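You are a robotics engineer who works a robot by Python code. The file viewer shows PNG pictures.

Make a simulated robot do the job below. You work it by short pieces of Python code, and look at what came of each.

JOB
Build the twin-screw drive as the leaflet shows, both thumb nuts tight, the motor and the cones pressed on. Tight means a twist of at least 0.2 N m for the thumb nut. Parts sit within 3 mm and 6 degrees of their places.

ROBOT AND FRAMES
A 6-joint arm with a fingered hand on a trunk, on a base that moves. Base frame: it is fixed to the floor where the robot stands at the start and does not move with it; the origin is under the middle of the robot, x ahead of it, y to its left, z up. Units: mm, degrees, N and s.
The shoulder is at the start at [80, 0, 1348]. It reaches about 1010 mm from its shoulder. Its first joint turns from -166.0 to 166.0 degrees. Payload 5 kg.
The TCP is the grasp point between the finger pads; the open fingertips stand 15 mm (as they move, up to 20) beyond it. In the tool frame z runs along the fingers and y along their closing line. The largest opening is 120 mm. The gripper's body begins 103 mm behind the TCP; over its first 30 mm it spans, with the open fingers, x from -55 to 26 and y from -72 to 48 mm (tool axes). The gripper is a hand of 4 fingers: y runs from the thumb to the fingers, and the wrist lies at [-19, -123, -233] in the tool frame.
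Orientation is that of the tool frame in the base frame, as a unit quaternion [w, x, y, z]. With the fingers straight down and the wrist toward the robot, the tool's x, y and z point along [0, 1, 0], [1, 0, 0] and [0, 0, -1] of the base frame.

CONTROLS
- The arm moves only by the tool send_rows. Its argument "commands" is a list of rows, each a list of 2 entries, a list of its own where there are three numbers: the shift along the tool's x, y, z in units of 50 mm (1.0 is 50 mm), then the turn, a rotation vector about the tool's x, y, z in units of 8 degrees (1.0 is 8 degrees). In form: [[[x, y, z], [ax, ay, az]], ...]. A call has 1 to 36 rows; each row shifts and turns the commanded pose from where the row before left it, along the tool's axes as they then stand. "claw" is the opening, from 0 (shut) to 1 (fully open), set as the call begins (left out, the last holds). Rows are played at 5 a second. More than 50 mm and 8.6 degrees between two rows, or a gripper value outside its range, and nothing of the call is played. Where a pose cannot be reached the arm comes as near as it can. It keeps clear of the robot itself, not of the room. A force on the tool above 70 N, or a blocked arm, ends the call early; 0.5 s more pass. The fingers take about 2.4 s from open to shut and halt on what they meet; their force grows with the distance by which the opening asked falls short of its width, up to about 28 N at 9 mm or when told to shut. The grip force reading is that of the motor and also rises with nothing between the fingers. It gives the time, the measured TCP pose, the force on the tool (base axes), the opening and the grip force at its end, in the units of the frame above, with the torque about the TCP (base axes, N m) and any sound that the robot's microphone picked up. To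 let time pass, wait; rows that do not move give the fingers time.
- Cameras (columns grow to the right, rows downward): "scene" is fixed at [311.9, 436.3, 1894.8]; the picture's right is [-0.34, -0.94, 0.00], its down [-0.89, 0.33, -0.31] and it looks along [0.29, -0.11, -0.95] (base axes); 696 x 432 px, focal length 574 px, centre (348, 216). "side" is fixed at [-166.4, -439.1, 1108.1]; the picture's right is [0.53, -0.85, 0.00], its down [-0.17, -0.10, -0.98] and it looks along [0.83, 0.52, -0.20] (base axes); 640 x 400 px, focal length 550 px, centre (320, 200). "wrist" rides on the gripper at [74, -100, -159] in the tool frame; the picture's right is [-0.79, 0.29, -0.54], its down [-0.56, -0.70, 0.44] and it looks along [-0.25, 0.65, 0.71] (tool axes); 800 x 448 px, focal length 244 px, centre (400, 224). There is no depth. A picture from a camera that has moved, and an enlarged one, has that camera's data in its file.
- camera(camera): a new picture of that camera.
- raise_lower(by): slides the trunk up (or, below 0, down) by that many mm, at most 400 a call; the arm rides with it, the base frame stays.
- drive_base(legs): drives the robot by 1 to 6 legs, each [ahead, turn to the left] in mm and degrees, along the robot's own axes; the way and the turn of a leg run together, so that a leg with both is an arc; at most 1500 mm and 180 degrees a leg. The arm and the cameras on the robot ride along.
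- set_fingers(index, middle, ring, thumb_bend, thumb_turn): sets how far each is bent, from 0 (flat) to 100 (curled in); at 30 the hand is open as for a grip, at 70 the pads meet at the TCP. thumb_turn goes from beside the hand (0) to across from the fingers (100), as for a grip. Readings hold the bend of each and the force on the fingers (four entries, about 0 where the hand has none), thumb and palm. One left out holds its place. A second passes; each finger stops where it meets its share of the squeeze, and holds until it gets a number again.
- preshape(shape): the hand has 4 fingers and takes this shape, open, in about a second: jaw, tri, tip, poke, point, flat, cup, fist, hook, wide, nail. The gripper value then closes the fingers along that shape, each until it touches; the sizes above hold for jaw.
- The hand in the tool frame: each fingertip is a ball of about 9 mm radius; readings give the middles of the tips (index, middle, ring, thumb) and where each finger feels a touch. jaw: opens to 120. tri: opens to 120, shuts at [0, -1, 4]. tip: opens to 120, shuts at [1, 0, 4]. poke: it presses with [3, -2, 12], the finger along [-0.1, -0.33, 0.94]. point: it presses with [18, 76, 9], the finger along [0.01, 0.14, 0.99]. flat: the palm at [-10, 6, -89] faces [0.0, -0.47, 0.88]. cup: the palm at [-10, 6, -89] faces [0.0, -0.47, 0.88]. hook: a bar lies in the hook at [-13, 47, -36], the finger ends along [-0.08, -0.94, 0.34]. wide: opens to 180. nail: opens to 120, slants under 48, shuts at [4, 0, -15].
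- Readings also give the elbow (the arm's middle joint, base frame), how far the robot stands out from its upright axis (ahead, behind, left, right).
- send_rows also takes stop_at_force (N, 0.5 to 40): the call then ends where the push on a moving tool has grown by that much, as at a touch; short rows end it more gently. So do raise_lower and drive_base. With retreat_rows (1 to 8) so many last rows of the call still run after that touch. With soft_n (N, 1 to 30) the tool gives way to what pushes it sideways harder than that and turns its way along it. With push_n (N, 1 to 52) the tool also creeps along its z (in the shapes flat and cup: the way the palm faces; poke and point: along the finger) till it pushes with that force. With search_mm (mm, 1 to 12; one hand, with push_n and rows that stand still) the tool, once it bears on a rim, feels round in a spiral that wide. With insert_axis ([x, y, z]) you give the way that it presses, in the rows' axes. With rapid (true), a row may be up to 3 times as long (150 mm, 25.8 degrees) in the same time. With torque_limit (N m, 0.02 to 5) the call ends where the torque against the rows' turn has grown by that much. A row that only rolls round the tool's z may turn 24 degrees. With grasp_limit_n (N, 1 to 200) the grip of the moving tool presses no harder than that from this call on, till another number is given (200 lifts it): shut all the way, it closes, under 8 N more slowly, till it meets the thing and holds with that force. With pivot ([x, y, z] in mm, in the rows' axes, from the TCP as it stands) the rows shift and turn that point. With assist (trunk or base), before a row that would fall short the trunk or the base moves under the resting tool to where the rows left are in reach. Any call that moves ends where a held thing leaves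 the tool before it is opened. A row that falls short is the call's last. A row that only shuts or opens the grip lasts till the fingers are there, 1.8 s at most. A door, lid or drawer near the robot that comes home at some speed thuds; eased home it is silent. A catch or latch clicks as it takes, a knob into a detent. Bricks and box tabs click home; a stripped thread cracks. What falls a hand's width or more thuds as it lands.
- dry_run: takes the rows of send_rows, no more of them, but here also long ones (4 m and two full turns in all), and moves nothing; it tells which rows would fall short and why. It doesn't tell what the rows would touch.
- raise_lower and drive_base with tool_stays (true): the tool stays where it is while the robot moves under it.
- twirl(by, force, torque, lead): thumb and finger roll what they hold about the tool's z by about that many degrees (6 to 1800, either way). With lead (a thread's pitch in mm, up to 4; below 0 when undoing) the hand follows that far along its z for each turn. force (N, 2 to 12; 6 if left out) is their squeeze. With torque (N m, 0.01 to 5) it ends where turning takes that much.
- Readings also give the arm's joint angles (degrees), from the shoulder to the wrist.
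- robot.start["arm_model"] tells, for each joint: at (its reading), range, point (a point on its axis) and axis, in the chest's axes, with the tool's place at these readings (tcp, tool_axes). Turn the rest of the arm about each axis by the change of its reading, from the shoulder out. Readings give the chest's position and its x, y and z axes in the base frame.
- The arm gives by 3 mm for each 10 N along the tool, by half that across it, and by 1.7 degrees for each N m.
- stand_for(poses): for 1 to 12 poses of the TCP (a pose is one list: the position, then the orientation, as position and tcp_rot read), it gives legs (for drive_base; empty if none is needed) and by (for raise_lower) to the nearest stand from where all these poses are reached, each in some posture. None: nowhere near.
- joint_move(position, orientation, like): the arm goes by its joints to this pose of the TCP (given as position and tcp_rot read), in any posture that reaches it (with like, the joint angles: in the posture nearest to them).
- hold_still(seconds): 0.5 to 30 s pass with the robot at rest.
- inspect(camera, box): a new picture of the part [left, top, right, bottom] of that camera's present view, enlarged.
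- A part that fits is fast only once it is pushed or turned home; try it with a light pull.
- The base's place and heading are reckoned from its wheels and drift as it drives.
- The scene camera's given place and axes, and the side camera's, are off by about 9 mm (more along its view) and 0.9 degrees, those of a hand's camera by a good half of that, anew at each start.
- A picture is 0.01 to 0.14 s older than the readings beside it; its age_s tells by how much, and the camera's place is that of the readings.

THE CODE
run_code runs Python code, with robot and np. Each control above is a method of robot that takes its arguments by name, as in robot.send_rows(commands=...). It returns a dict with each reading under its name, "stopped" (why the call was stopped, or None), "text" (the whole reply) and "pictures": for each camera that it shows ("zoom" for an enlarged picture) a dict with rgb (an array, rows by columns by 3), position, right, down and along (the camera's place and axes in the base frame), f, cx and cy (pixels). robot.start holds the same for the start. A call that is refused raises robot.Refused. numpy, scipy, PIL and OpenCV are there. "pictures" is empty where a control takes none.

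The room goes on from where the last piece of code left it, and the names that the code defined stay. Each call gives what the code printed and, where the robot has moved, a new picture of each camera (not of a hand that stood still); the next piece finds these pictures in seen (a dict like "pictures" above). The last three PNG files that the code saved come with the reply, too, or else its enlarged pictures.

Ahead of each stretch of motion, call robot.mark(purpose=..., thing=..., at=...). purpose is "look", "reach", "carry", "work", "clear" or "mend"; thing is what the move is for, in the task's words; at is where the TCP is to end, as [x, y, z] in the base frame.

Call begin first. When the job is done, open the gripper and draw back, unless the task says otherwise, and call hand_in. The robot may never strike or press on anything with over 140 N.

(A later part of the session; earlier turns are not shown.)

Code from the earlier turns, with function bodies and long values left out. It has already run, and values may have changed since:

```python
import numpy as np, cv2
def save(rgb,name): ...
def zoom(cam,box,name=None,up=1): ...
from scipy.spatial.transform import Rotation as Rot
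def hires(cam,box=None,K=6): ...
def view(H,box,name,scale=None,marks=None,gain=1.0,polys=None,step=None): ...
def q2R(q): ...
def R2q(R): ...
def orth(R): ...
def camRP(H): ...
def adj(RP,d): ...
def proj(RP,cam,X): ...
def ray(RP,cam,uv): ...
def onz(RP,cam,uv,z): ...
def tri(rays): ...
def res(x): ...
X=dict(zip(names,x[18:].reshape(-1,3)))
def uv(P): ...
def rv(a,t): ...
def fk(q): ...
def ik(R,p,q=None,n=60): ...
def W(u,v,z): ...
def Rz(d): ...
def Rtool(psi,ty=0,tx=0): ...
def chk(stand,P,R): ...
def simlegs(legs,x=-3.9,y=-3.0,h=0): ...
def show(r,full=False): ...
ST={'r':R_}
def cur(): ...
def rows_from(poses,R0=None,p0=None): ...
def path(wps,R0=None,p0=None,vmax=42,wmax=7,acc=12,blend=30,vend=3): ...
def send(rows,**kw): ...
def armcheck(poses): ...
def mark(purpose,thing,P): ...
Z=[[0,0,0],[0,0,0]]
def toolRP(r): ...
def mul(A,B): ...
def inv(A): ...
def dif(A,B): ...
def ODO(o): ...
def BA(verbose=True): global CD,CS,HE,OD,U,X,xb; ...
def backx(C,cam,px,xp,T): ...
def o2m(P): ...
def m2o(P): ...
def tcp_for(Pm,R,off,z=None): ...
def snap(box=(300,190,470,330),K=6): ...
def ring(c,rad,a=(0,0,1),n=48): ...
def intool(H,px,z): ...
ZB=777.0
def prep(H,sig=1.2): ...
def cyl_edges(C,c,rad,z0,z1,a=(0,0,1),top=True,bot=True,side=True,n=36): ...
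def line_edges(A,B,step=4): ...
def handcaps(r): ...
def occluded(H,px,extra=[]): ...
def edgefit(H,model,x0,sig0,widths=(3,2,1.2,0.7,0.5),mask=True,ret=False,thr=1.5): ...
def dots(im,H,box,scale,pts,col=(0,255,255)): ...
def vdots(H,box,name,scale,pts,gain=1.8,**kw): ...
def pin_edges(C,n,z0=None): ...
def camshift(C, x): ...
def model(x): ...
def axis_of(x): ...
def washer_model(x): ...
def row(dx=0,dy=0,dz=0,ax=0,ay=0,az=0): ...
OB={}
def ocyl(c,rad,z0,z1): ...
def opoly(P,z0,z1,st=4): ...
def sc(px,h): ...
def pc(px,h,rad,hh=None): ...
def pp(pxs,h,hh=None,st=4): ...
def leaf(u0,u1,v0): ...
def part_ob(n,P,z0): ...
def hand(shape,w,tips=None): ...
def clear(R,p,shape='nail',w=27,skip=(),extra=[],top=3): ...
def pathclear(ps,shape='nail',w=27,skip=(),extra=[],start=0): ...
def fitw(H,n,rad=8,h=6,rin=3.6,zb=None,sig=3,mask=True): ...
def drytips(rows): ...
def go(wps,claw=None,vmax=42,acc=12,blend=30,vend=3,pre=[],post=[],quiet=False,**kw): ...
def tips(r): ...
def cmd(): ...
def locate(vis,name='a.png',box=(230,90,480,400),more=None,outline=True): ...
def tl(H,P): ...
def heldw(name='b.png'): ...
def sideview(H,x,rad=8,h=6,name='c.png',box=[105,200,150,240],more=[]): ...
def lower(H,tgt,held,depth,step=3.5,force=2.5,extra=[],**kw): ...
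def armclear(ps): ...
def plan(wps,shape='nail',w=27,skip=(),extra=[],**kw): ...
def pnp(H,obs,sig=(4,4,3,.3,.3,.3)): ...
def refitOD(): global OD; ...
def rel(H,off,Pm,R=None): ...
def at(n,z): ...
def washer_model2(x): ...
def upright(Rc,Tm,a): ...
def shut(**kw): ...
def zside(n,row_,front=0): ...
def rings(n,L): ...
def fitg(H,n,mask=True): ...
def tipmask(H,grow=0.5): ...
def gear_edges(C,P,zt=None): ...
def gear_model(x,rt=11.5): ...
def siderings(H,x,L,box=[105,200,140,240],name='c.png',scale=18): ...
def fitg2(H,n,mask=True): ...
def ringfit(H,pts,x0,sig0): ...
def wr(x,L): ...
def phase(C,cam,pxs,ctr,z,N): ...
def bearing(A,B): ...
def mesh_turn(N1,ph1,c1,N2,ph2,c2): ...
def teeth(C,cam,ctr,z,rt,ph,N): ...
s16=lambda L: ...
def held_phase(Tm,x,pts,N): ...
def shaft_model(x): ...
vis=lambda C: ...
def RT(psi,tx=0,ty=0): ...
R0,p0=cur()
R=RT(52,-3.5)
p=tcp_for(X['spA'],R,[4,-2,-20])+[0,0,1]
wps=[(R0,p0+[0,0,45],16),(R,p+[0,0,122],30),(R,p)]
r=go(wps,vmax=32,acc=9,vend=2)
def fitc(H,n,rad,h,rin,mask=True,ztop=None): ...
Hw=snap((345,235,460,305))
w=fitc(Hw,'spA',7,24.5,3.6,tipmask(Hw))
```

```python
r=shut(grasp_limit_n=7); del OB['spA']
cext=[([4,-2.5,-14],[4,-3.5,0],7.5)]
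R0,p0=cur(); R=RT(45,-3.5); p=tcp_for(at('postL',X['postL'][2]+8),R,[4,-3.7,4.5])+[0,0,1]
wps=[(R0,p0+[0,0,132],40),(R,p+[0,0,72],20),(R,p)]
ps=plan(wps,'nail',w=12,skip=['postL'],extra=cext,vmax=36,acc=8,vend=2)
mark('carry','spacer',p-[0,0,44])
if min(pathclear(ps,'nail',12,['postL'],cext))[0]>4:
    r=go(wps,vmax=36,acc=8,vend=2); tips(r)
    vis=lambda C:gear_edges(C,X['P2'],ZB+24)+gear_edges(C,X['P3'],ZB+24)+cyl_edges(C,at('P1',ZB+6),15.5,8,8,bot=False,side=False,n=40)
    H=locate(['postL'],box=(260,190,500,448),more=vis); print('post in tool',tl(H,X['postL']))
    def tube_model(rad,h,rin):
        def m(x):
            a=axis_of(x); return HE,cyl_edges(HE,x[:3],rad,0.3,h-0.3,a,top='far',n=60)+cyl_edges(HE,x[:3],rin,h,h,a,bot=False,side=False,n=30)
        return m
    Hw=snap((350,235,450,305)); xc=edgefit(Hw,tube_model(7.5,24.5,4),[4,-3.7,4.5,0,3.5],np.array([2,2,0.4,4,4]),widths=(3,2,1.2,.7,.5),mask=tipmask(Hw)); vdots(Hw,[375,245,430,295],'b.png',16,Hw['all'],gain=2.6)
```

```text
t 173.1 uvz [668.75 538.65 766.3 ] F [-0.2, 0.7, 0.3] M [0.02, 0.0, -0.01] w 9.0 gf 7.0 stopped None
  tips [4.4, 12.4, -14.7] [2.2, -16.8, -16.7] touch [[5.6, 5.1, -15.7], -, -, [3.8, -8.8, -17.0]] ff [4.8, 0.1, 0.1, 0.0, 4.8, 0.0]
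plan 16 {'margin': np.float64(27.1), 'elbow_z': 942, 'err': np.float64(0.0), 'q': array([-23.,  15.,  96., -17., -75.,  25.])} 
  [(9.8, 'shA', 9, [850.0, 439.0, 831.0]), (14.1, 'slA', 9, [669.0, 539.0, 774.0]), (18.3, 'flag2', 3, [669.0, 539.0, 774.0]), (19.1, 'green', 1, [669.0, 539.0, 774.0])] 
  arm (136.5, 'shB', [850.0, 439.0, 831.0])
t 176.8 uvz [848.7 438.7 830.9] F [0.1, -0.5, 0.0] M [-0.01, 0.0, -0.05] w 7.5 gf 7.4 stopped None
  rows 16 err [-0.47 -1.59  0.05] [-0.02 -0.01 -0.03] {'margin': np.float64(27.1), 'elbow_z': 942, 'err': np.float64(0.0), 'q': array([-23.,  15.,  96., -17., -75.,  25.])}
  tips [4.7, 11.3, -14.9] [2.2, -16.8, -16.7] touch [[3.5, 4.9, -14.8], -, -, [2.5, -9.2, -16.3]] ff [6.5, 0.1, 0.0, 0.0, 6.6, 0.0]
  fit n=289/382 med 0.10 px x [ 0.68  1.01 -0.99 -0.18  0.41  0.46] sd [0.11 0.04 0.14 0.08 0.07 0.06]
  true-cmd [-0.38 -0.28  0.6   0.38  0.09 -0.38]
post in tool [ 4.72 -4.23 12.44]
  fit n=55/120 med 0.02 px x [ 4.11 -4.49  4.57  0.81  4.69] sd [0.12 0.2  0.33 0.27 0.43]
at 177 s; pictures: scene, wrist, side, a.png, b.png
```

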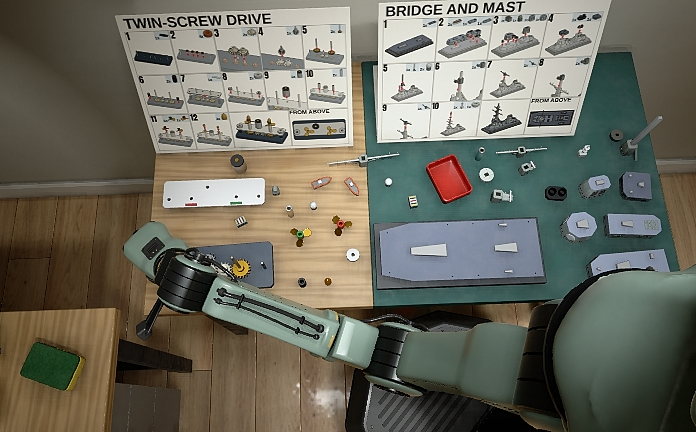

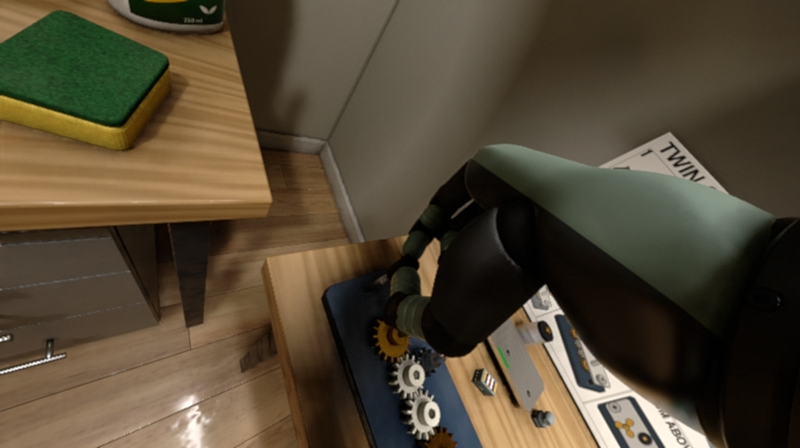

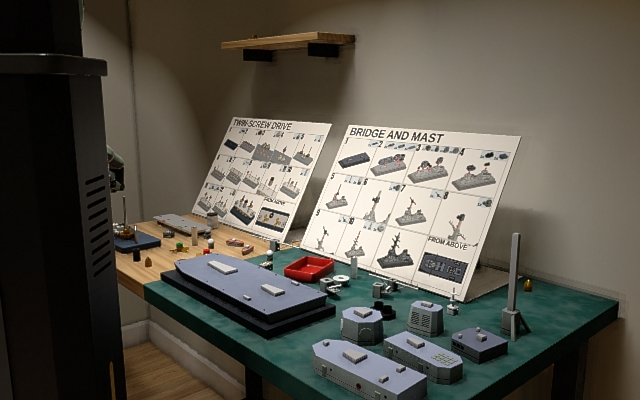

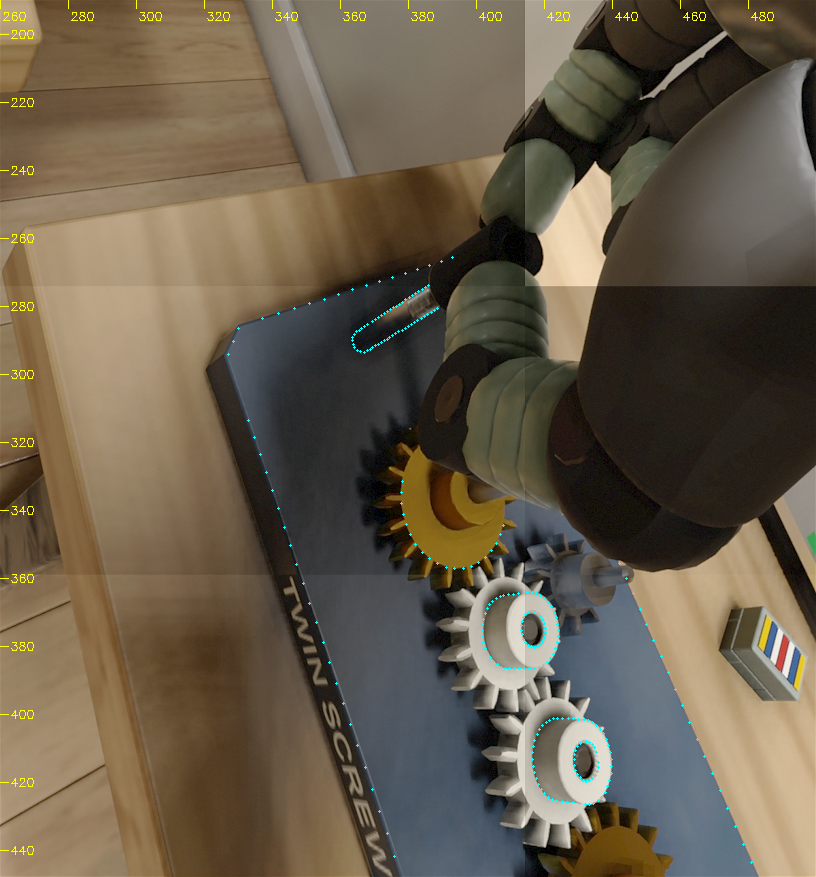

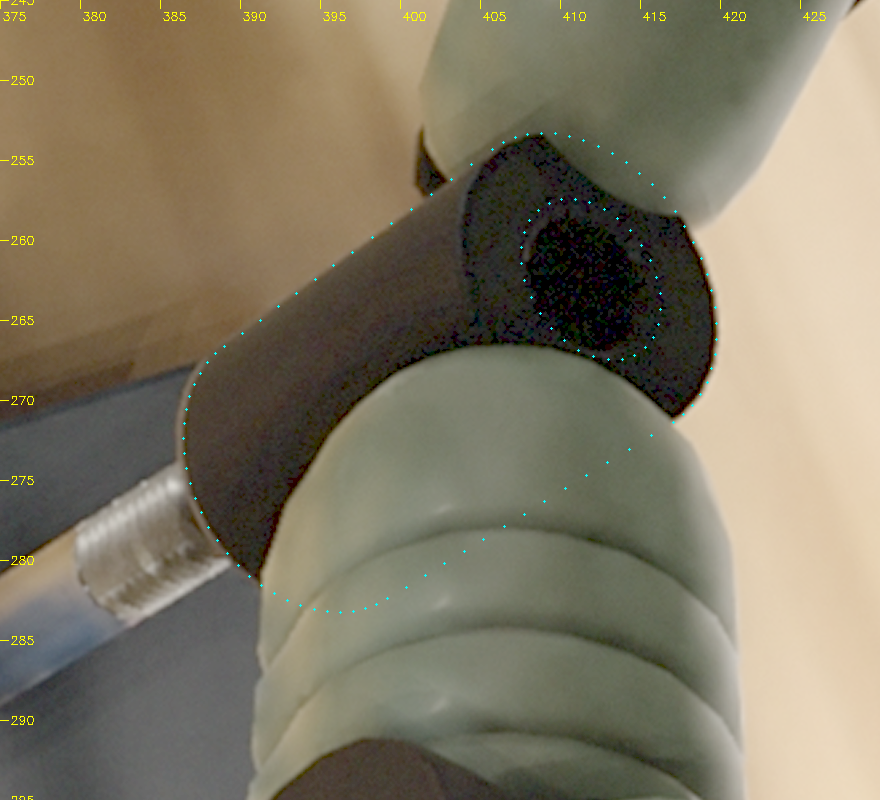

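```python
import inspect as _i
print(cur())
print(xc)
show(ST['r'])
```

```text
(array([[-0.46,  0.88,  0.05],
       [ 0.89,  0.46,  0.03],
       [-0.  ,  0.06, -1.  ]]), array([672.3, 678.8, 830.9]))
[ 4.11 -4.49  4.57  0.81  4.69]
t 176.8 uvz [848.7 438.7 830.9] F [0.1, -0.5, 0.0] M [-0.01, 0.0, -0.05] w 7.5 gf 7.4 stopped None
at 177 s; pictures: none, as the robot has not moved
```

```python
r=lower(H,X['postL'],xc[:3],depth=33,step=3.5,force=3)
H2=snap((230,90,480,400)); view(H2,[230,90,480,400],'a.png',3,gain=1.3)
```

```text
lateral [0.62 0.68 0.04] gap 7.8 rows 13
t 179.8 uvz [851.06 439.53 790.8 ] F [-0.7, -0.6, -0.1] M [0.01, 0.01, -0.01] w 7.5 gf 6.9 stopped None
  tips [4.7, 11.3, -14.9] [2.2, -16.8, -16.7] touch [[4.0, 3.9, -14.0], -, -, [2.6, -8.4, -16.5]] ff [6.4, 0.0, 0.0, 0.0, 7.0, 0.0]
  went 40.1 of 40.8
at 180 s; pictures: scene, wrist, side, a.png
```

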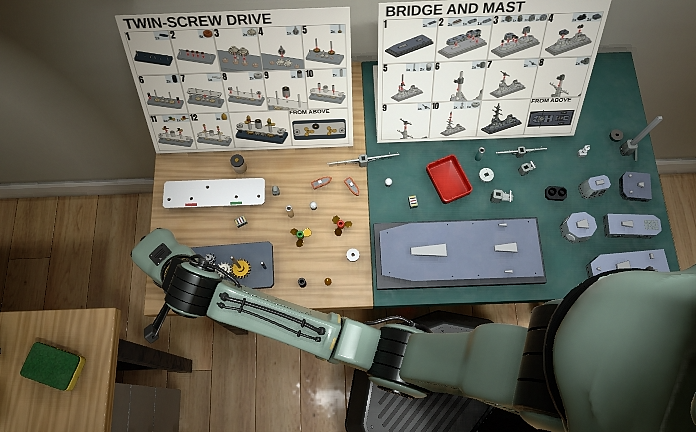

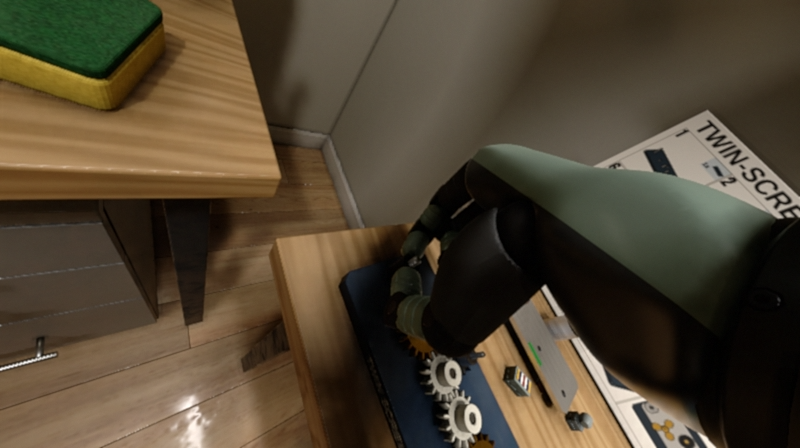

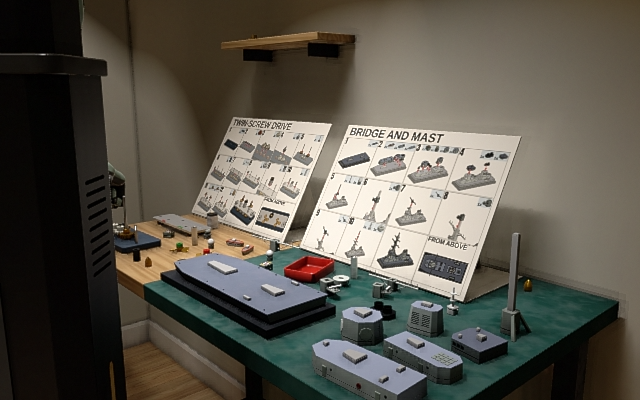

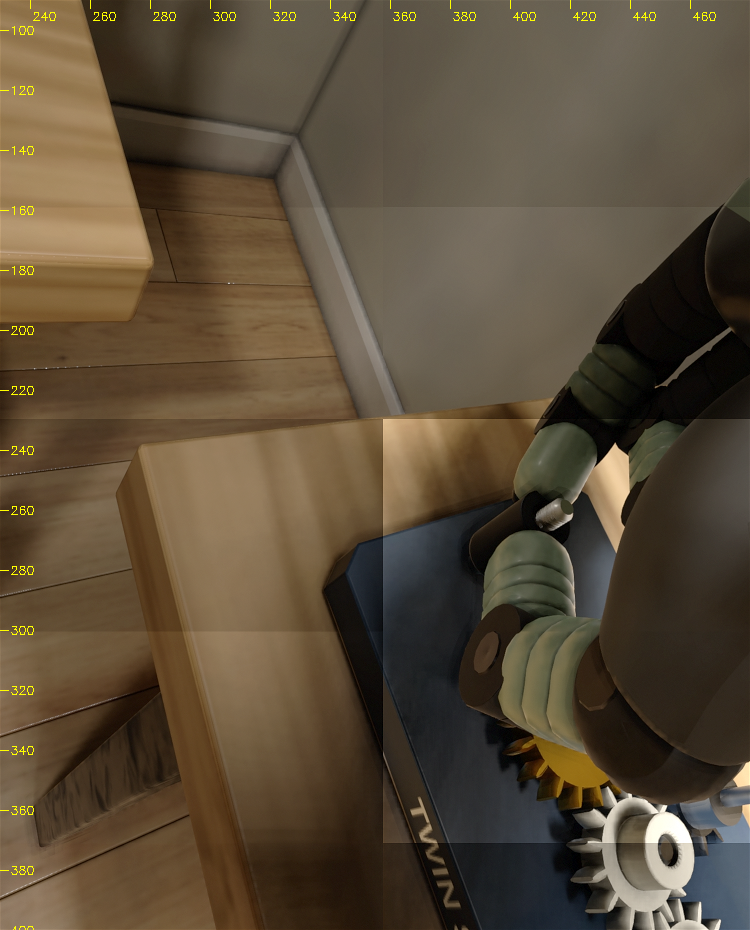

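```python
print(OB.keys())
print({k:np.round(uv(v),1) for k,v in X.items()})
```

```text
dict_keys(['radome1', 'radome2', 'light', 'flag1', 'flag2', 'boat1', 'boat2', 'yard1', 'yard2', 'tray', 'deck', 'dome', 'rad1', 'rad2', 'funnel', 'b1', 'b2', 'b3', 'b4', 'b5', 'antenna', 'mast', 'leafR', 'leafL', 'wall', 'plate', 'base', 'spB', 'slA', 'slB', 'nutA', 'nutB', 'coneA', 'coneB', 'motor', 'red', 'green', 'postL', 'P1', 'P2', 'P3', 'P4', 'PM', 'postR', 'wA', 'wB', 'wD', 'wC', 'g1', 'g2', 'pinion', 'shA', 'shB'])
{'H1': array([869.9, 590.9, 777.9]), 'H2': array([823.9, 591.1, 777.8]), 'H3': array([732. , 591.3, 777.9]), 'H4': array([686.1, 591.5, 777.9]), 'HM': array([792. , 615.1, 777.9]), 'P1': array([809. , 434.1, 789.3]), 'P2': array([777.1, 435.6, 799.2]), 'P3': array([749. , 436.9, 799.3]), 'P4': array([717.1, 438.4, 789.3]), 'PM': array([778.1, 459.4, 788.4]), 'coneA': array([548.5, 411.1, 780.3]), 'coneB': array([-20.7, 848.9, 780.3]), 'd1': array([428.4, 498.2, 795.3]), 'd2': array([428.3, 418.3, 795.3]), 'd3': array([308.4, 510.5, 795.3]), 'd4': array([258.4, 510.8, 795.3]), 'd5': array([148.4, 510.9, 795.3]), 'd6': array([308. , 406.7, 795.3]), 'd7': array([258.1, 406.7, 795.3]), 'd8': array([148. , 407. , 795.3]), 'g1': array([862.1, 537.2, 778.9]), 'g2': array([779.8, 529.3, 778.8]), 'green': array([602. , 506.8, 778.4]), 'mast': array([-87.9, 671.7, 908.4]), 'motor': array([728.3, 663.2, 801.7]), 'nutA': array([497.5, 461.6, 774.3]), 'nutB': array([-71.3, 703.4, 774.4]), 'pinion': array([797.9, 666. , 796.4]), 'postL': array([854.9, 431.8, 817.1]), 'postR': array([671. , 440.5, 817.2]), 'red': array([519.8, 526.2, 778.4]), 'shA': array([439.6, 573.8, 853.2]), 'shB': array([-70.9, 835. , 853.2]), 'slA': array([621.5, 554.5, 802.4]), 'slB': array([225.4, 666. ,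 802.4]), 'spA': array([673.9, 532.2, 785.3]), 'spB': array([598.6, 409.2, 785.3]), 'tc': array([-146.8,  914.3,  759.9]), 'wA': array([609.6, 647. , 766.5]), 'wB': array([387.8, 605.2, 766.4]), 'wC': array([-74.1, 776.8, 766.4]), 'wD': array([-116.2,  788.2,  766.4])}
at 180 s; pictures: none, as the robot has not moved
```

```python
OB['spA']=part_ob('spA',X['postL'],ZB)
R0,p0=cmd()
print(clear(R0,p0,'nail',24,skip=('spA','postL'),top=4))
for psi in (0,10,20,30):
    R1=RT(psi,-3.5); pg=tcp_for(X['spB'],R1,[4,-2,-20])+[0,0,1]
    pp=tcp_for(at('postR',801.5+3),R1,[4,-3.5,-20])+[0,0,1]
    print(psi,clear(R1,pg,'nail',24,skip=('spB',),top=3),clear(R1,pp,'nail',24,skip=('spB','postR'),top=3),armcheck([(R1,pg)]))
```

```text
[(9.3, 'shA', 10), (17.7, 'base', 0), (24.7, 'wC', 0), (25.2, 'P1', 0)]
0 [(22.7, 'coneA', 9), (32.0, 'green', 4), (47.5, 'base', 3)] [(13.0, 'base', 0), (20.7, 'shB', 0), (35.0, 'wA', 0)] {'margin': np.float64(23.6), 'elbow_z': 943, 'err': np.float64(0.0), 'q': array([-27., -12., 117., -39., -91.,  69.])}
10 [(23.4, 'coneA', 9), (32.5, 'green', 4), (42.2, 'base', 4)] [(13.0, 'base', 0), (21.2, 'shB', 3), (35.5, 'wA', 3)] {'margin': np.float64(27.8), 'elbow_z': 945, 'err': np.float64(0.0), 'q': array([-24., -15., 119., -35., -84.,  59.])}
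20 [(23.8, 'coneA', 9), (34.6, 'green', 4), (36.1, 'base', 4)] [(13.0, 'base', 0), (17.3, 'shB', 3), (31.8, 'wA', 3)] {'margin': np.float64(25.9), 'elbow_z': 949, 'err': np.float64(0.0), 'q': array([-21., -17., 121., -30., -76.,  48.])}
30 [(25.1, 'coneA', 9), (30.4, 'base', 4), (33.7, 'postR', 5)] [(13.1, 'base', 0), (13.4, 'shB', 3), (28.0, 'wA', 3)] {'margin': np.float64(24.6), 'elbow_z': 952, 'err': np.float64(0.0), 'q': array([-16., -19., 122., -23., -69.,  35.])}
at 180 s; pictures: scene, wrist, side
```

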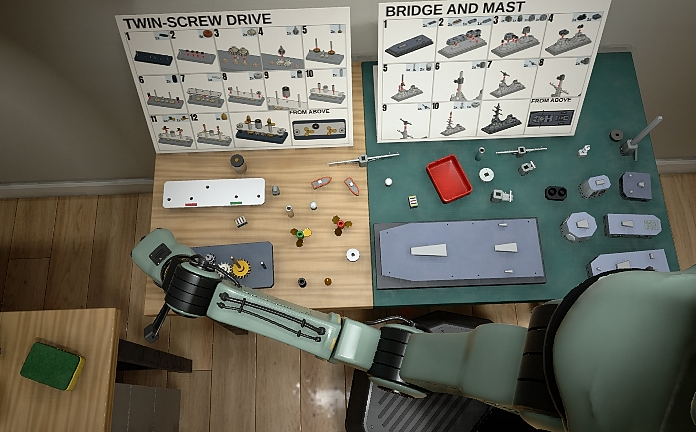

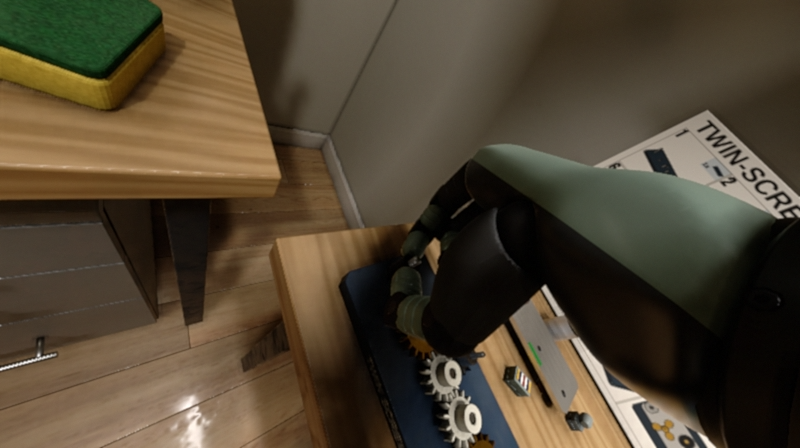

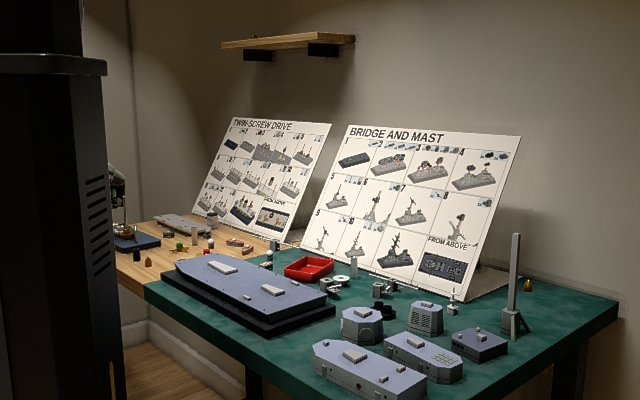

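```python
R1=RT(15,-3.5); pg=tcp_for(X['spB'],R1,[4,-2,-20])+[0,0,1]
up=p0+[0,0,895-p0[2]]
pa=pg+[0,0,28]
wps=[(R0,up,20),(R1,np.array([pg[0],pg[1],893]),45),(R1,pa)]
ps=plan(wps,'nail',24,skip=('spA','postL','spB'))
```

```text
plan 15 {'margin': np.float64(11.9), 'elbow_z': 940, 'err': np.float64(0.0), 'q': array([-23., -16., 124., -32., -84.,  51.])} 
  [(9.3, 'shA', 10, [851.0, 439.0, 802.0]), (23.9, 'shB', 3, [701.0, 425.0, 894.0]), (29.4, 'base', 0, [851.0, 439.0, 802.0]), (31.7, 'P1', 0, [851.0, 439.0, 802.0])] 
  arm (116.2, 'shB', [851.0, 439.0, 802.0])
at 180 s; pictures: none, as the robot has not moved
```

```python
mark('clear','spacer',up)
r=send([Z],claw=24/120); show(r); tips(r)
mark('reach','spacer',pg)
r=go(wps)
H=snap((300,150,480,340)); 
top=fitc(H,'spB',7.5,24.5,3.3,mask=tipmask(H)); print(top)
vdots(H,[300,150,480,340],'a.png',4,H['dots'])
```

```text
t 181.3 uvz [851.19 439.6  790.9 ] F [0.7, -0.7, 0.4] M [0.01, -0.01, 0.03] w 25.1 gf 0.1 stopped None
  tips [3.6, 20.9, -14.1] [2.7, -21.4, -15.6] touch None ff [0.0, 0.1, 0.0, 0.0, 0.1, 0.0]
t 184.8 uvz [588.06 415.85 796.1 ] F [1.2, -0.9, -0.4] M [0.0, -0.01, -0.03] w 24.5 gf 0.1 stopped None
  rows 15 err [-0.45 -3.38  1.69] [ 0.08 -0.07 -0.12] {'margin': np.float64(11.9), 'elbow_z': 940, 'err': np.float64(0.0), 'q': array([-23., -16., 124., -32., -84.,  51.])}
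  fit n=93/110 med 0.08 px x [-1.37 -0.53] sd [0.04 0.03]
[ 6.77 -4.72  9.11]
at 185 s; pictures: scene, wrist, side, a.png
```

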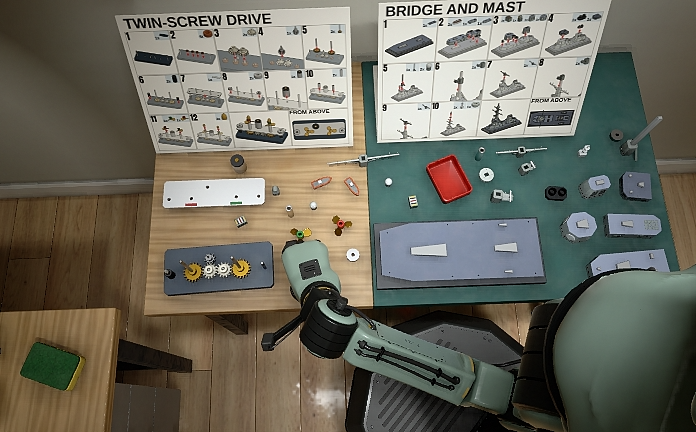

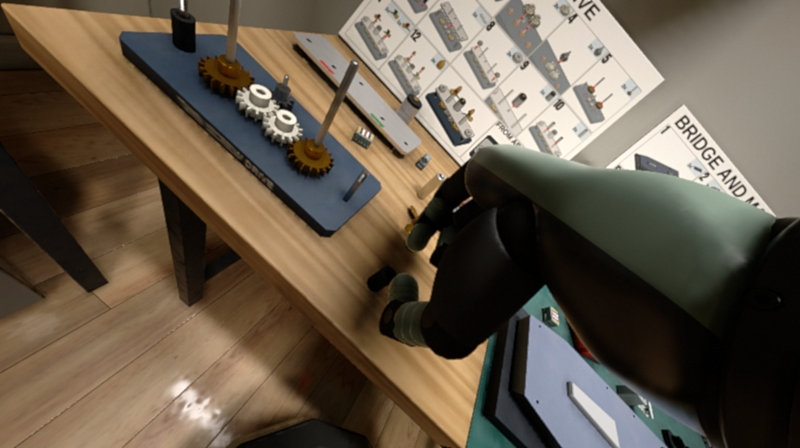

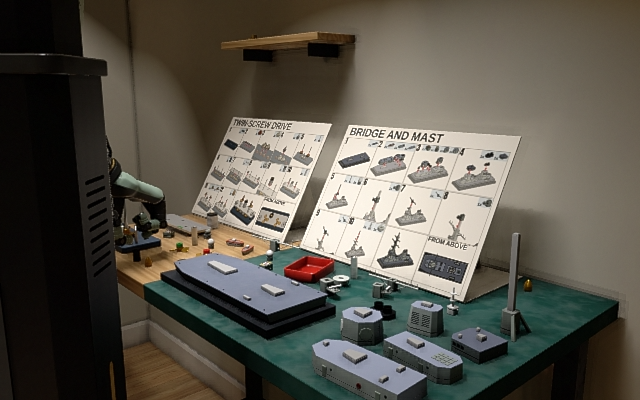

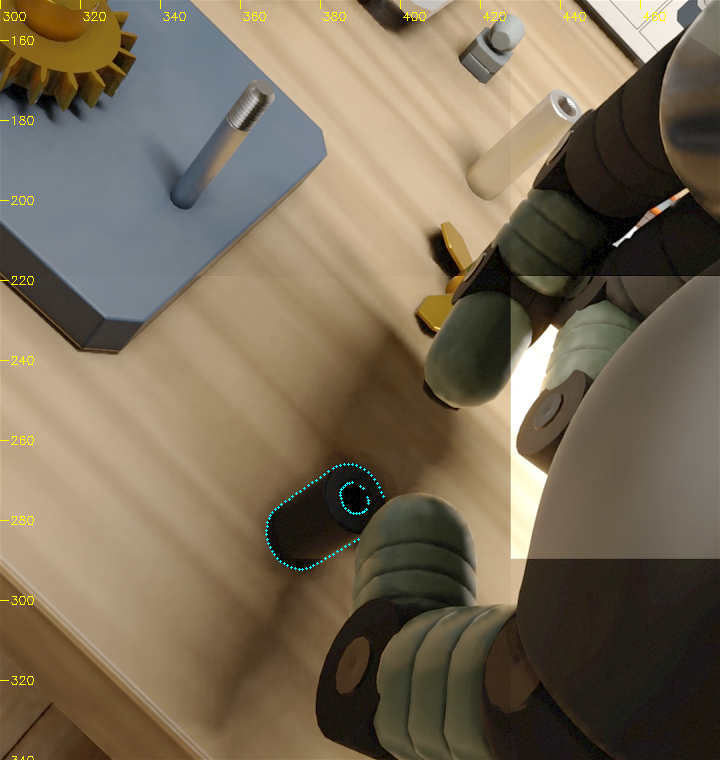

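```python
d=top-np.array([4,-2.3,-20]); print(d)
rows=[row(d[0]*0.8,d[1]*0.5,7),row(d[0]*0.2,d[1]*0.2,10),row(0,d[1]*0.2,8),row(0,d[1]*0.1,d[2]-25)]
r=send(rows,stop_at_force=4); show(r); tips(r)
if not r['stopped']:
    r=shut(grasp_limit_n=7)
H=snap((300,150,480,340)); view(H,[300,150,480,340],'a.png',4,gain=1.3)
```

```text
[ 2.77 -2.42 29.11]
t 186.4 uvz [593.63 415.58 765.  ] F [-0.6, 0.3, -0.3] M [-0.02, 0.01, 0.02] w 24.5 gf 0.0 stopped None
  tips [3.6, 20.9, -14.1] [2.9, -21.9, -16.9] touch None ff [0.1, 0.0, 0.1, 0.0, 0.0, 0.0]
t 187.9 uvz [593.41 415.54 765.2 ] F [-0.5, 0.3, -0.2] M [0.0, 0.0, 0.04] w 7.9 gf 5.0 stopped None
  tips [4.7, 11.4, -14.1] [3.3, -16.8, -16.8] touch [[1.3, 4.6, -13.7], -, -, [-0.3, -9.0, -16.1]] ff [3.3, 0.1, 0.0, 0.0, 3.2, 0.0]
at 188 s; pictures: scene, wrist, side, a.png
```

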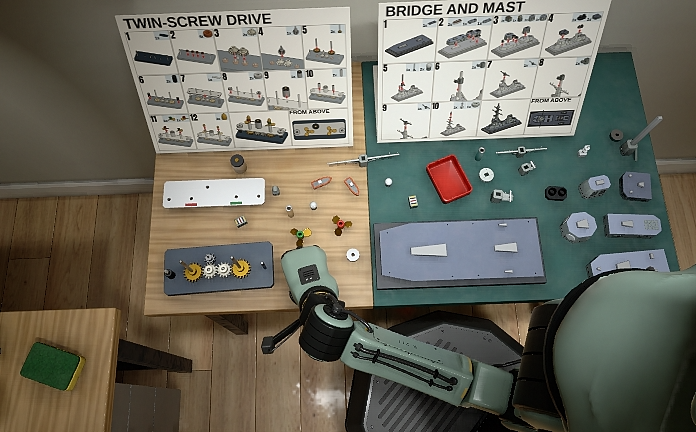

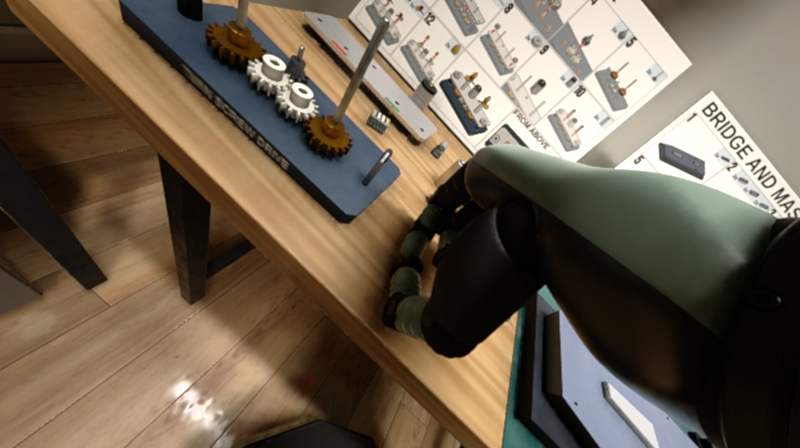

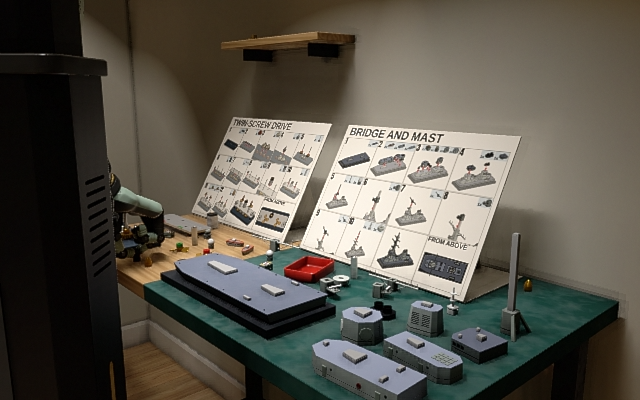

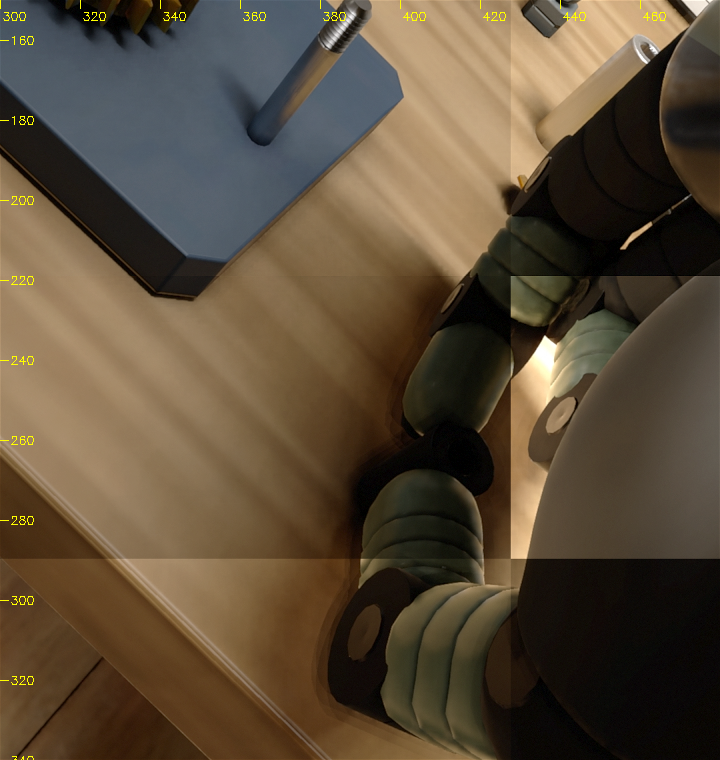

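```python
H=snap((370,230,440,300),K=6)
Pc=[]
for x in (-3,0,4):
    Pc+=[proj(HE,'wrist',ring(np.array([x,-2.3,-20.]),7.5,np.array([0,0,1.]),n=60))]
view(H,[370,230,440,300],'a.png',12,gain=2.2,polys=Pc)
view(H,[370,230,440,300],'b.png',12,gain=2.2)
```

```text
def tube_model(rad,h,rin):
at 188 s; pictures: a.png, b.png
```

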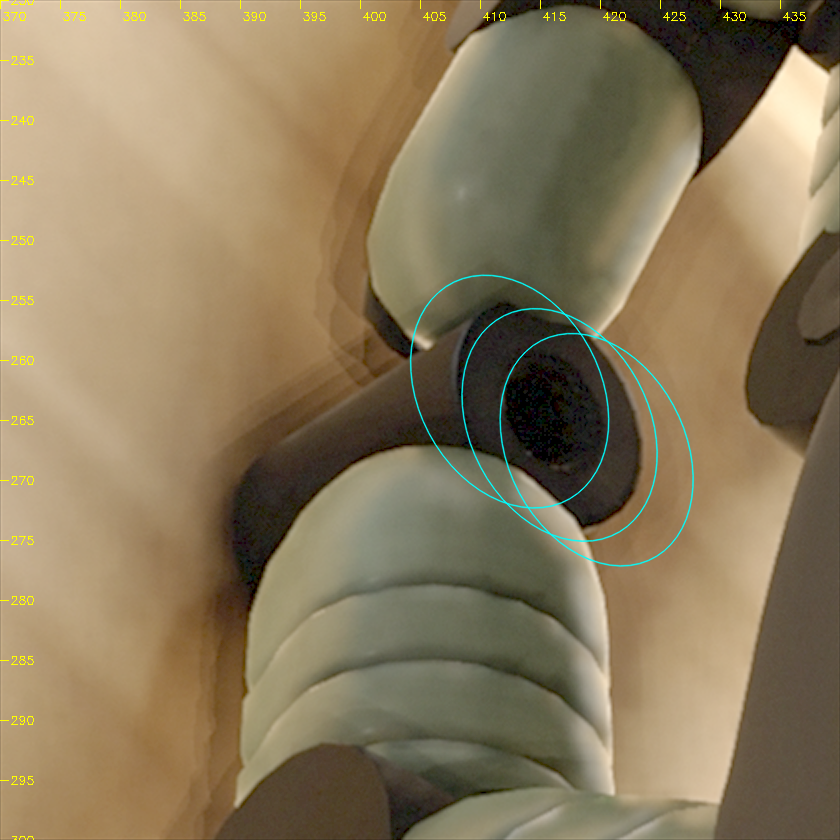

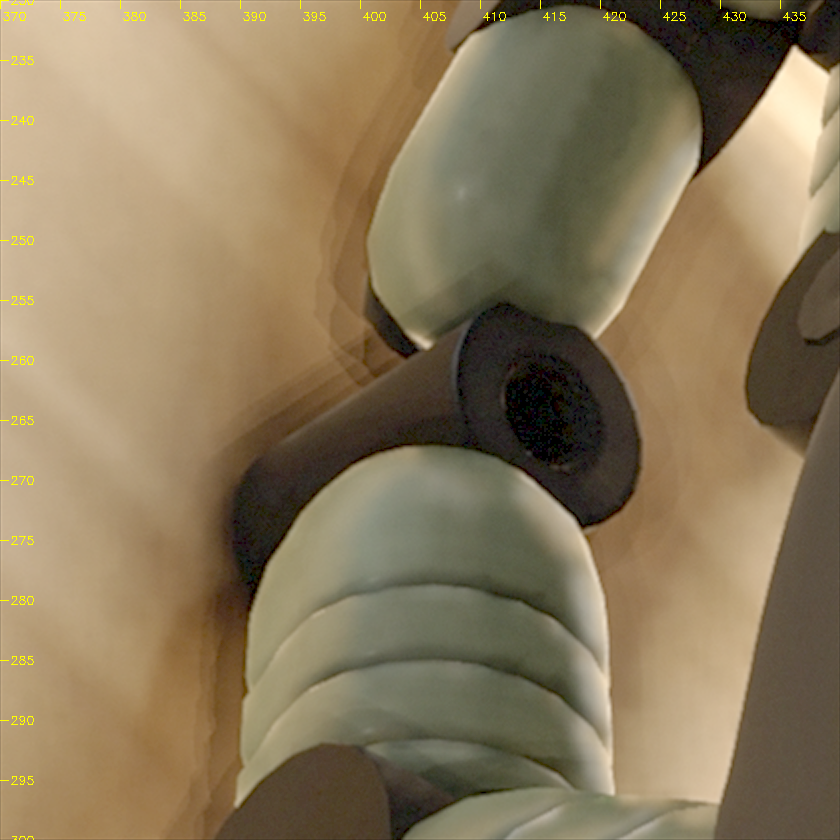

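```python
del OB['spB']
R0,p0=cmd(); R1=RT(10,-3.5)
pa=tcp_for(X['postR']+[0,0,9],R1,[1.2,-4,4.5])+[0,0,1]
wps=[(R0,p0+[0,0,80],35),(R1,pa+[0,0,14],14),(R1,pa)]
ps=plan(wps,'nail',10,extra=[((1,-3,-20),(1,-4,-2),7.5)])
mark('carry','spacer',pa-[0,0,45])
r=go(wps,acc=9,post=[Z]); tips(r)
H=locate(['postR','P4'][:1],box=(230,90,480,400))
print(tl(H,X['postR']))
```

```text
plan 8 {'margin': np.float64(18.3), 'elbow_z': 940, 'err': np.float64(0.0), 'q': array([-23.,  -1., 117., -35., -93.,  52.])} 
  [(9.0, 'postR', 19, [666.0, 446.0, 832.0]), (31.4, 'shB', 3, [666.0, 446.0, 835.0]), (33.6, 'coneA', 9, [593.0, 415.0, 776.0]), (42.3, 'base', 4, [593.0, 415.0, 776.0])] 
  arm (183.9, 'shB', [666.0, 446.0, 832.0])
t 190.4 uvz [665.84 445.04 831.5 ] F [-0.4, -0.6, 0.0] M [0.05, -0.01, 0.0] w 6.8 gf 5.2 stopped None
  rows 10 err [-1.27 -0.13 -0.44] [ 0.14 -0.    0.01] {'margin': np.float64(18.5), 'elbow_z': 940, 'err': np.float64(0.0), 'q': array([-23.,  -1., 117., -35., -93.,  52.])}
  tips [5.2, 11.4, -14.7] [3.1, -17.4, -16.5] touch [[1.8, 5.0, -12.0], -, -, [-0.1, -8.6, -14.1]] ff [4.1, 0.0, 0.0, 0.0, 4.2, 0.0]
  fit n=128/192 med 0.01 px x [ 0.67 -0.1  -0.4  -0.22 -0.24  0.32] sd [0.06 0.13 0.27 0.07 0.12 0.06]
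  true-cmd [-0.27 -0.53  1.57 -0.26  0.03 -0.3 ]
[ 1.73 -4.56 12.78]
at 190 s; pictures: scene, wrist, side, a.png
```

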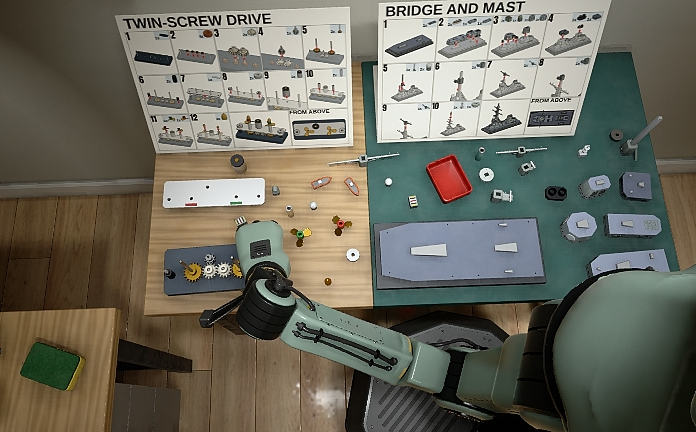

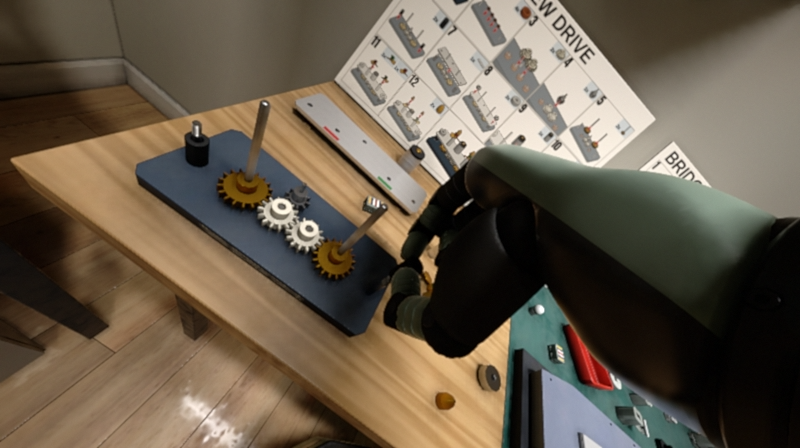

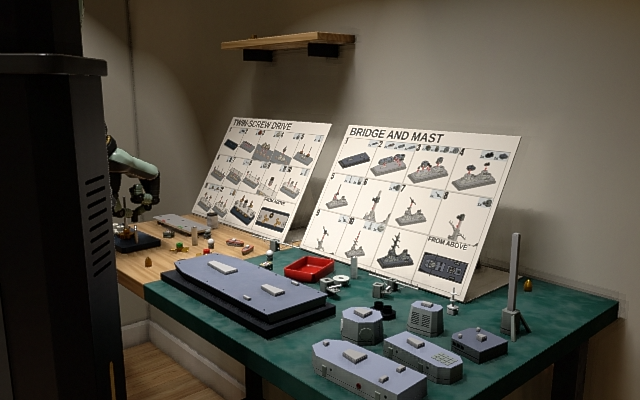

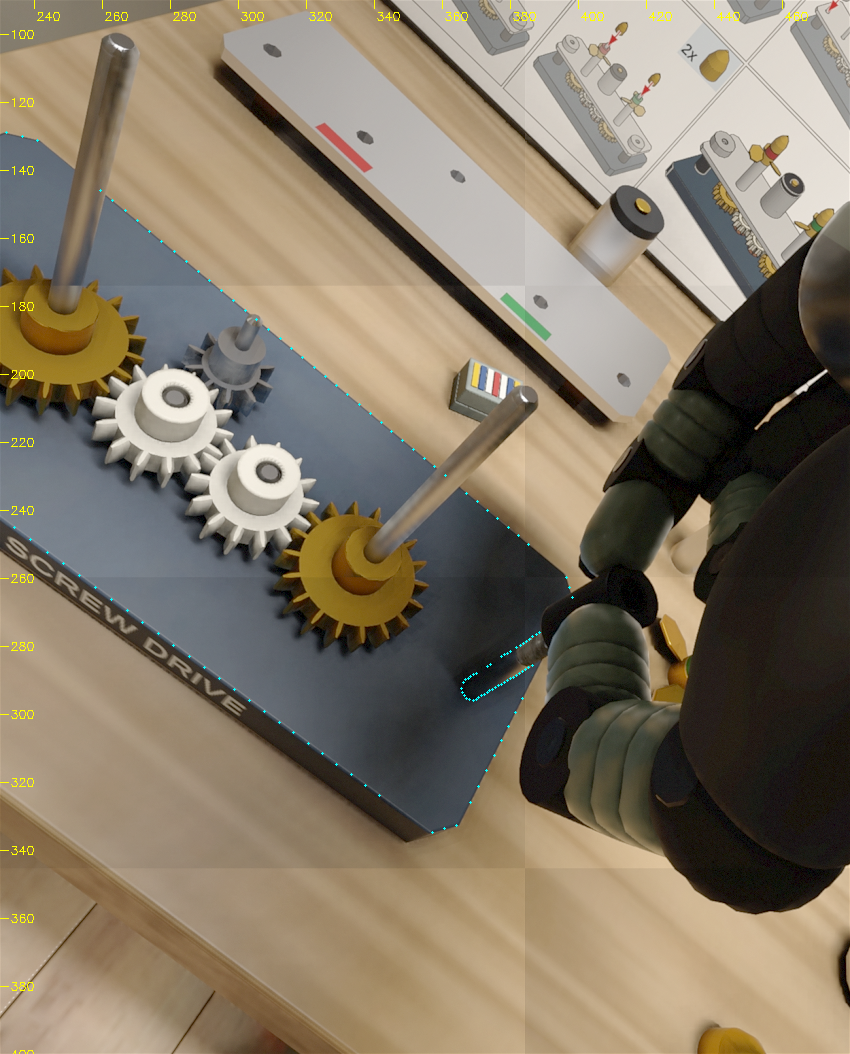

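```python
H2=snap((370,230,440,310),K=6)
xc=edgefit(H2,tube_model(7.5,24.5,3.6),np.array([1.2,-4,4.5,0,3.5]),np.array([2,2,1,5,5]),mask=tipmask(H2),widths=(2,1.2,.7,.5),thr=0.6)
view(H2,[370,230,440,310],'a.png',11,gain=2.4,marks=H2['dots'][::2])
print(axis_of(xc), H['Tm'][0].T@[0,0,1])
siderings(H,xc,[(7.5,0),(7.5,24.5)],[112,205,152,250])
```

```text
fit n=67/120 med 0.08 px x [ 1.99 -5.74  3.26 -1.89  6.08] sd [0.18 0.3  0.47 0.34 0.37]
[-0.03  0.11 -0.99] [ 0.    0.07 -1.  ]
at 190 s; pictures: a.png, c.png
```

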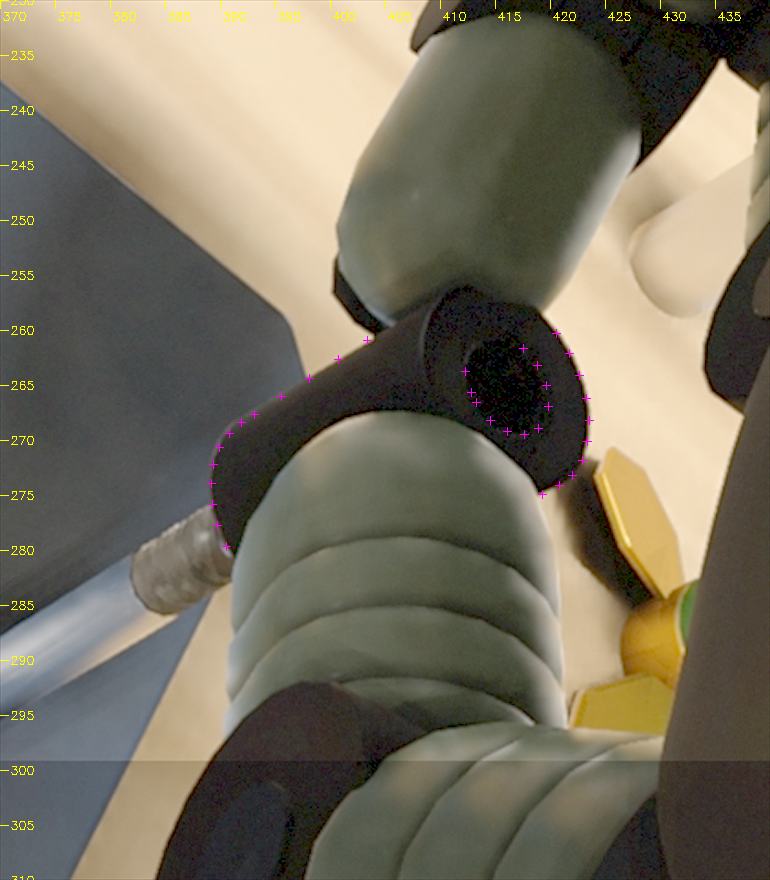

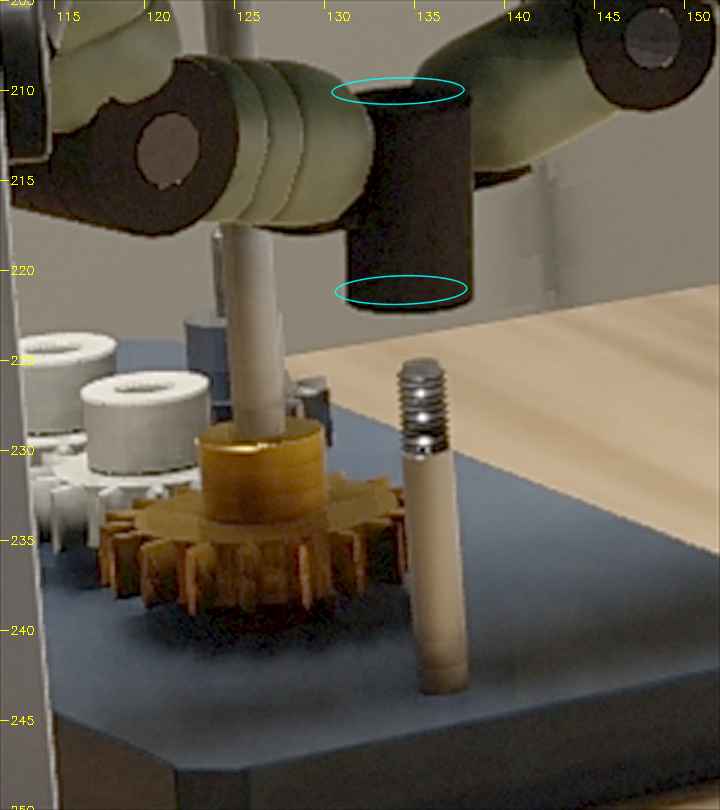

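```python
r=lower(H,X['postR'],[1.5,-4.9,4.5],depth=38,step=3.5,force=3)
D=hires('side',[112,205,152,250]); view(D,[112,205,152,250],'c.png',16,gain=2)
```

```text
lateral [0.24 0.88 0.06] gap 8.2 rows 15
t 193.9 uvz [667.08 446.33 784.1 ] F [-0.4, 0.4, 0.0] M [-0.02, -0.03, -0.02] w 7.1 gf 3.5 stopped None
  tips [5.2, 11.4, -14.7] [3.1, -17.4, -16.5] touch [[2.4, 5.5, -11.7], -, -, [-0.3, -10.4, -15.4]] ff [4.0, 0.0, 0.1, 0.1, 4.1, 0.1]
  went 47.4 of 46.2
at 194 s; pictures: scene, wrist, side, c.png
```

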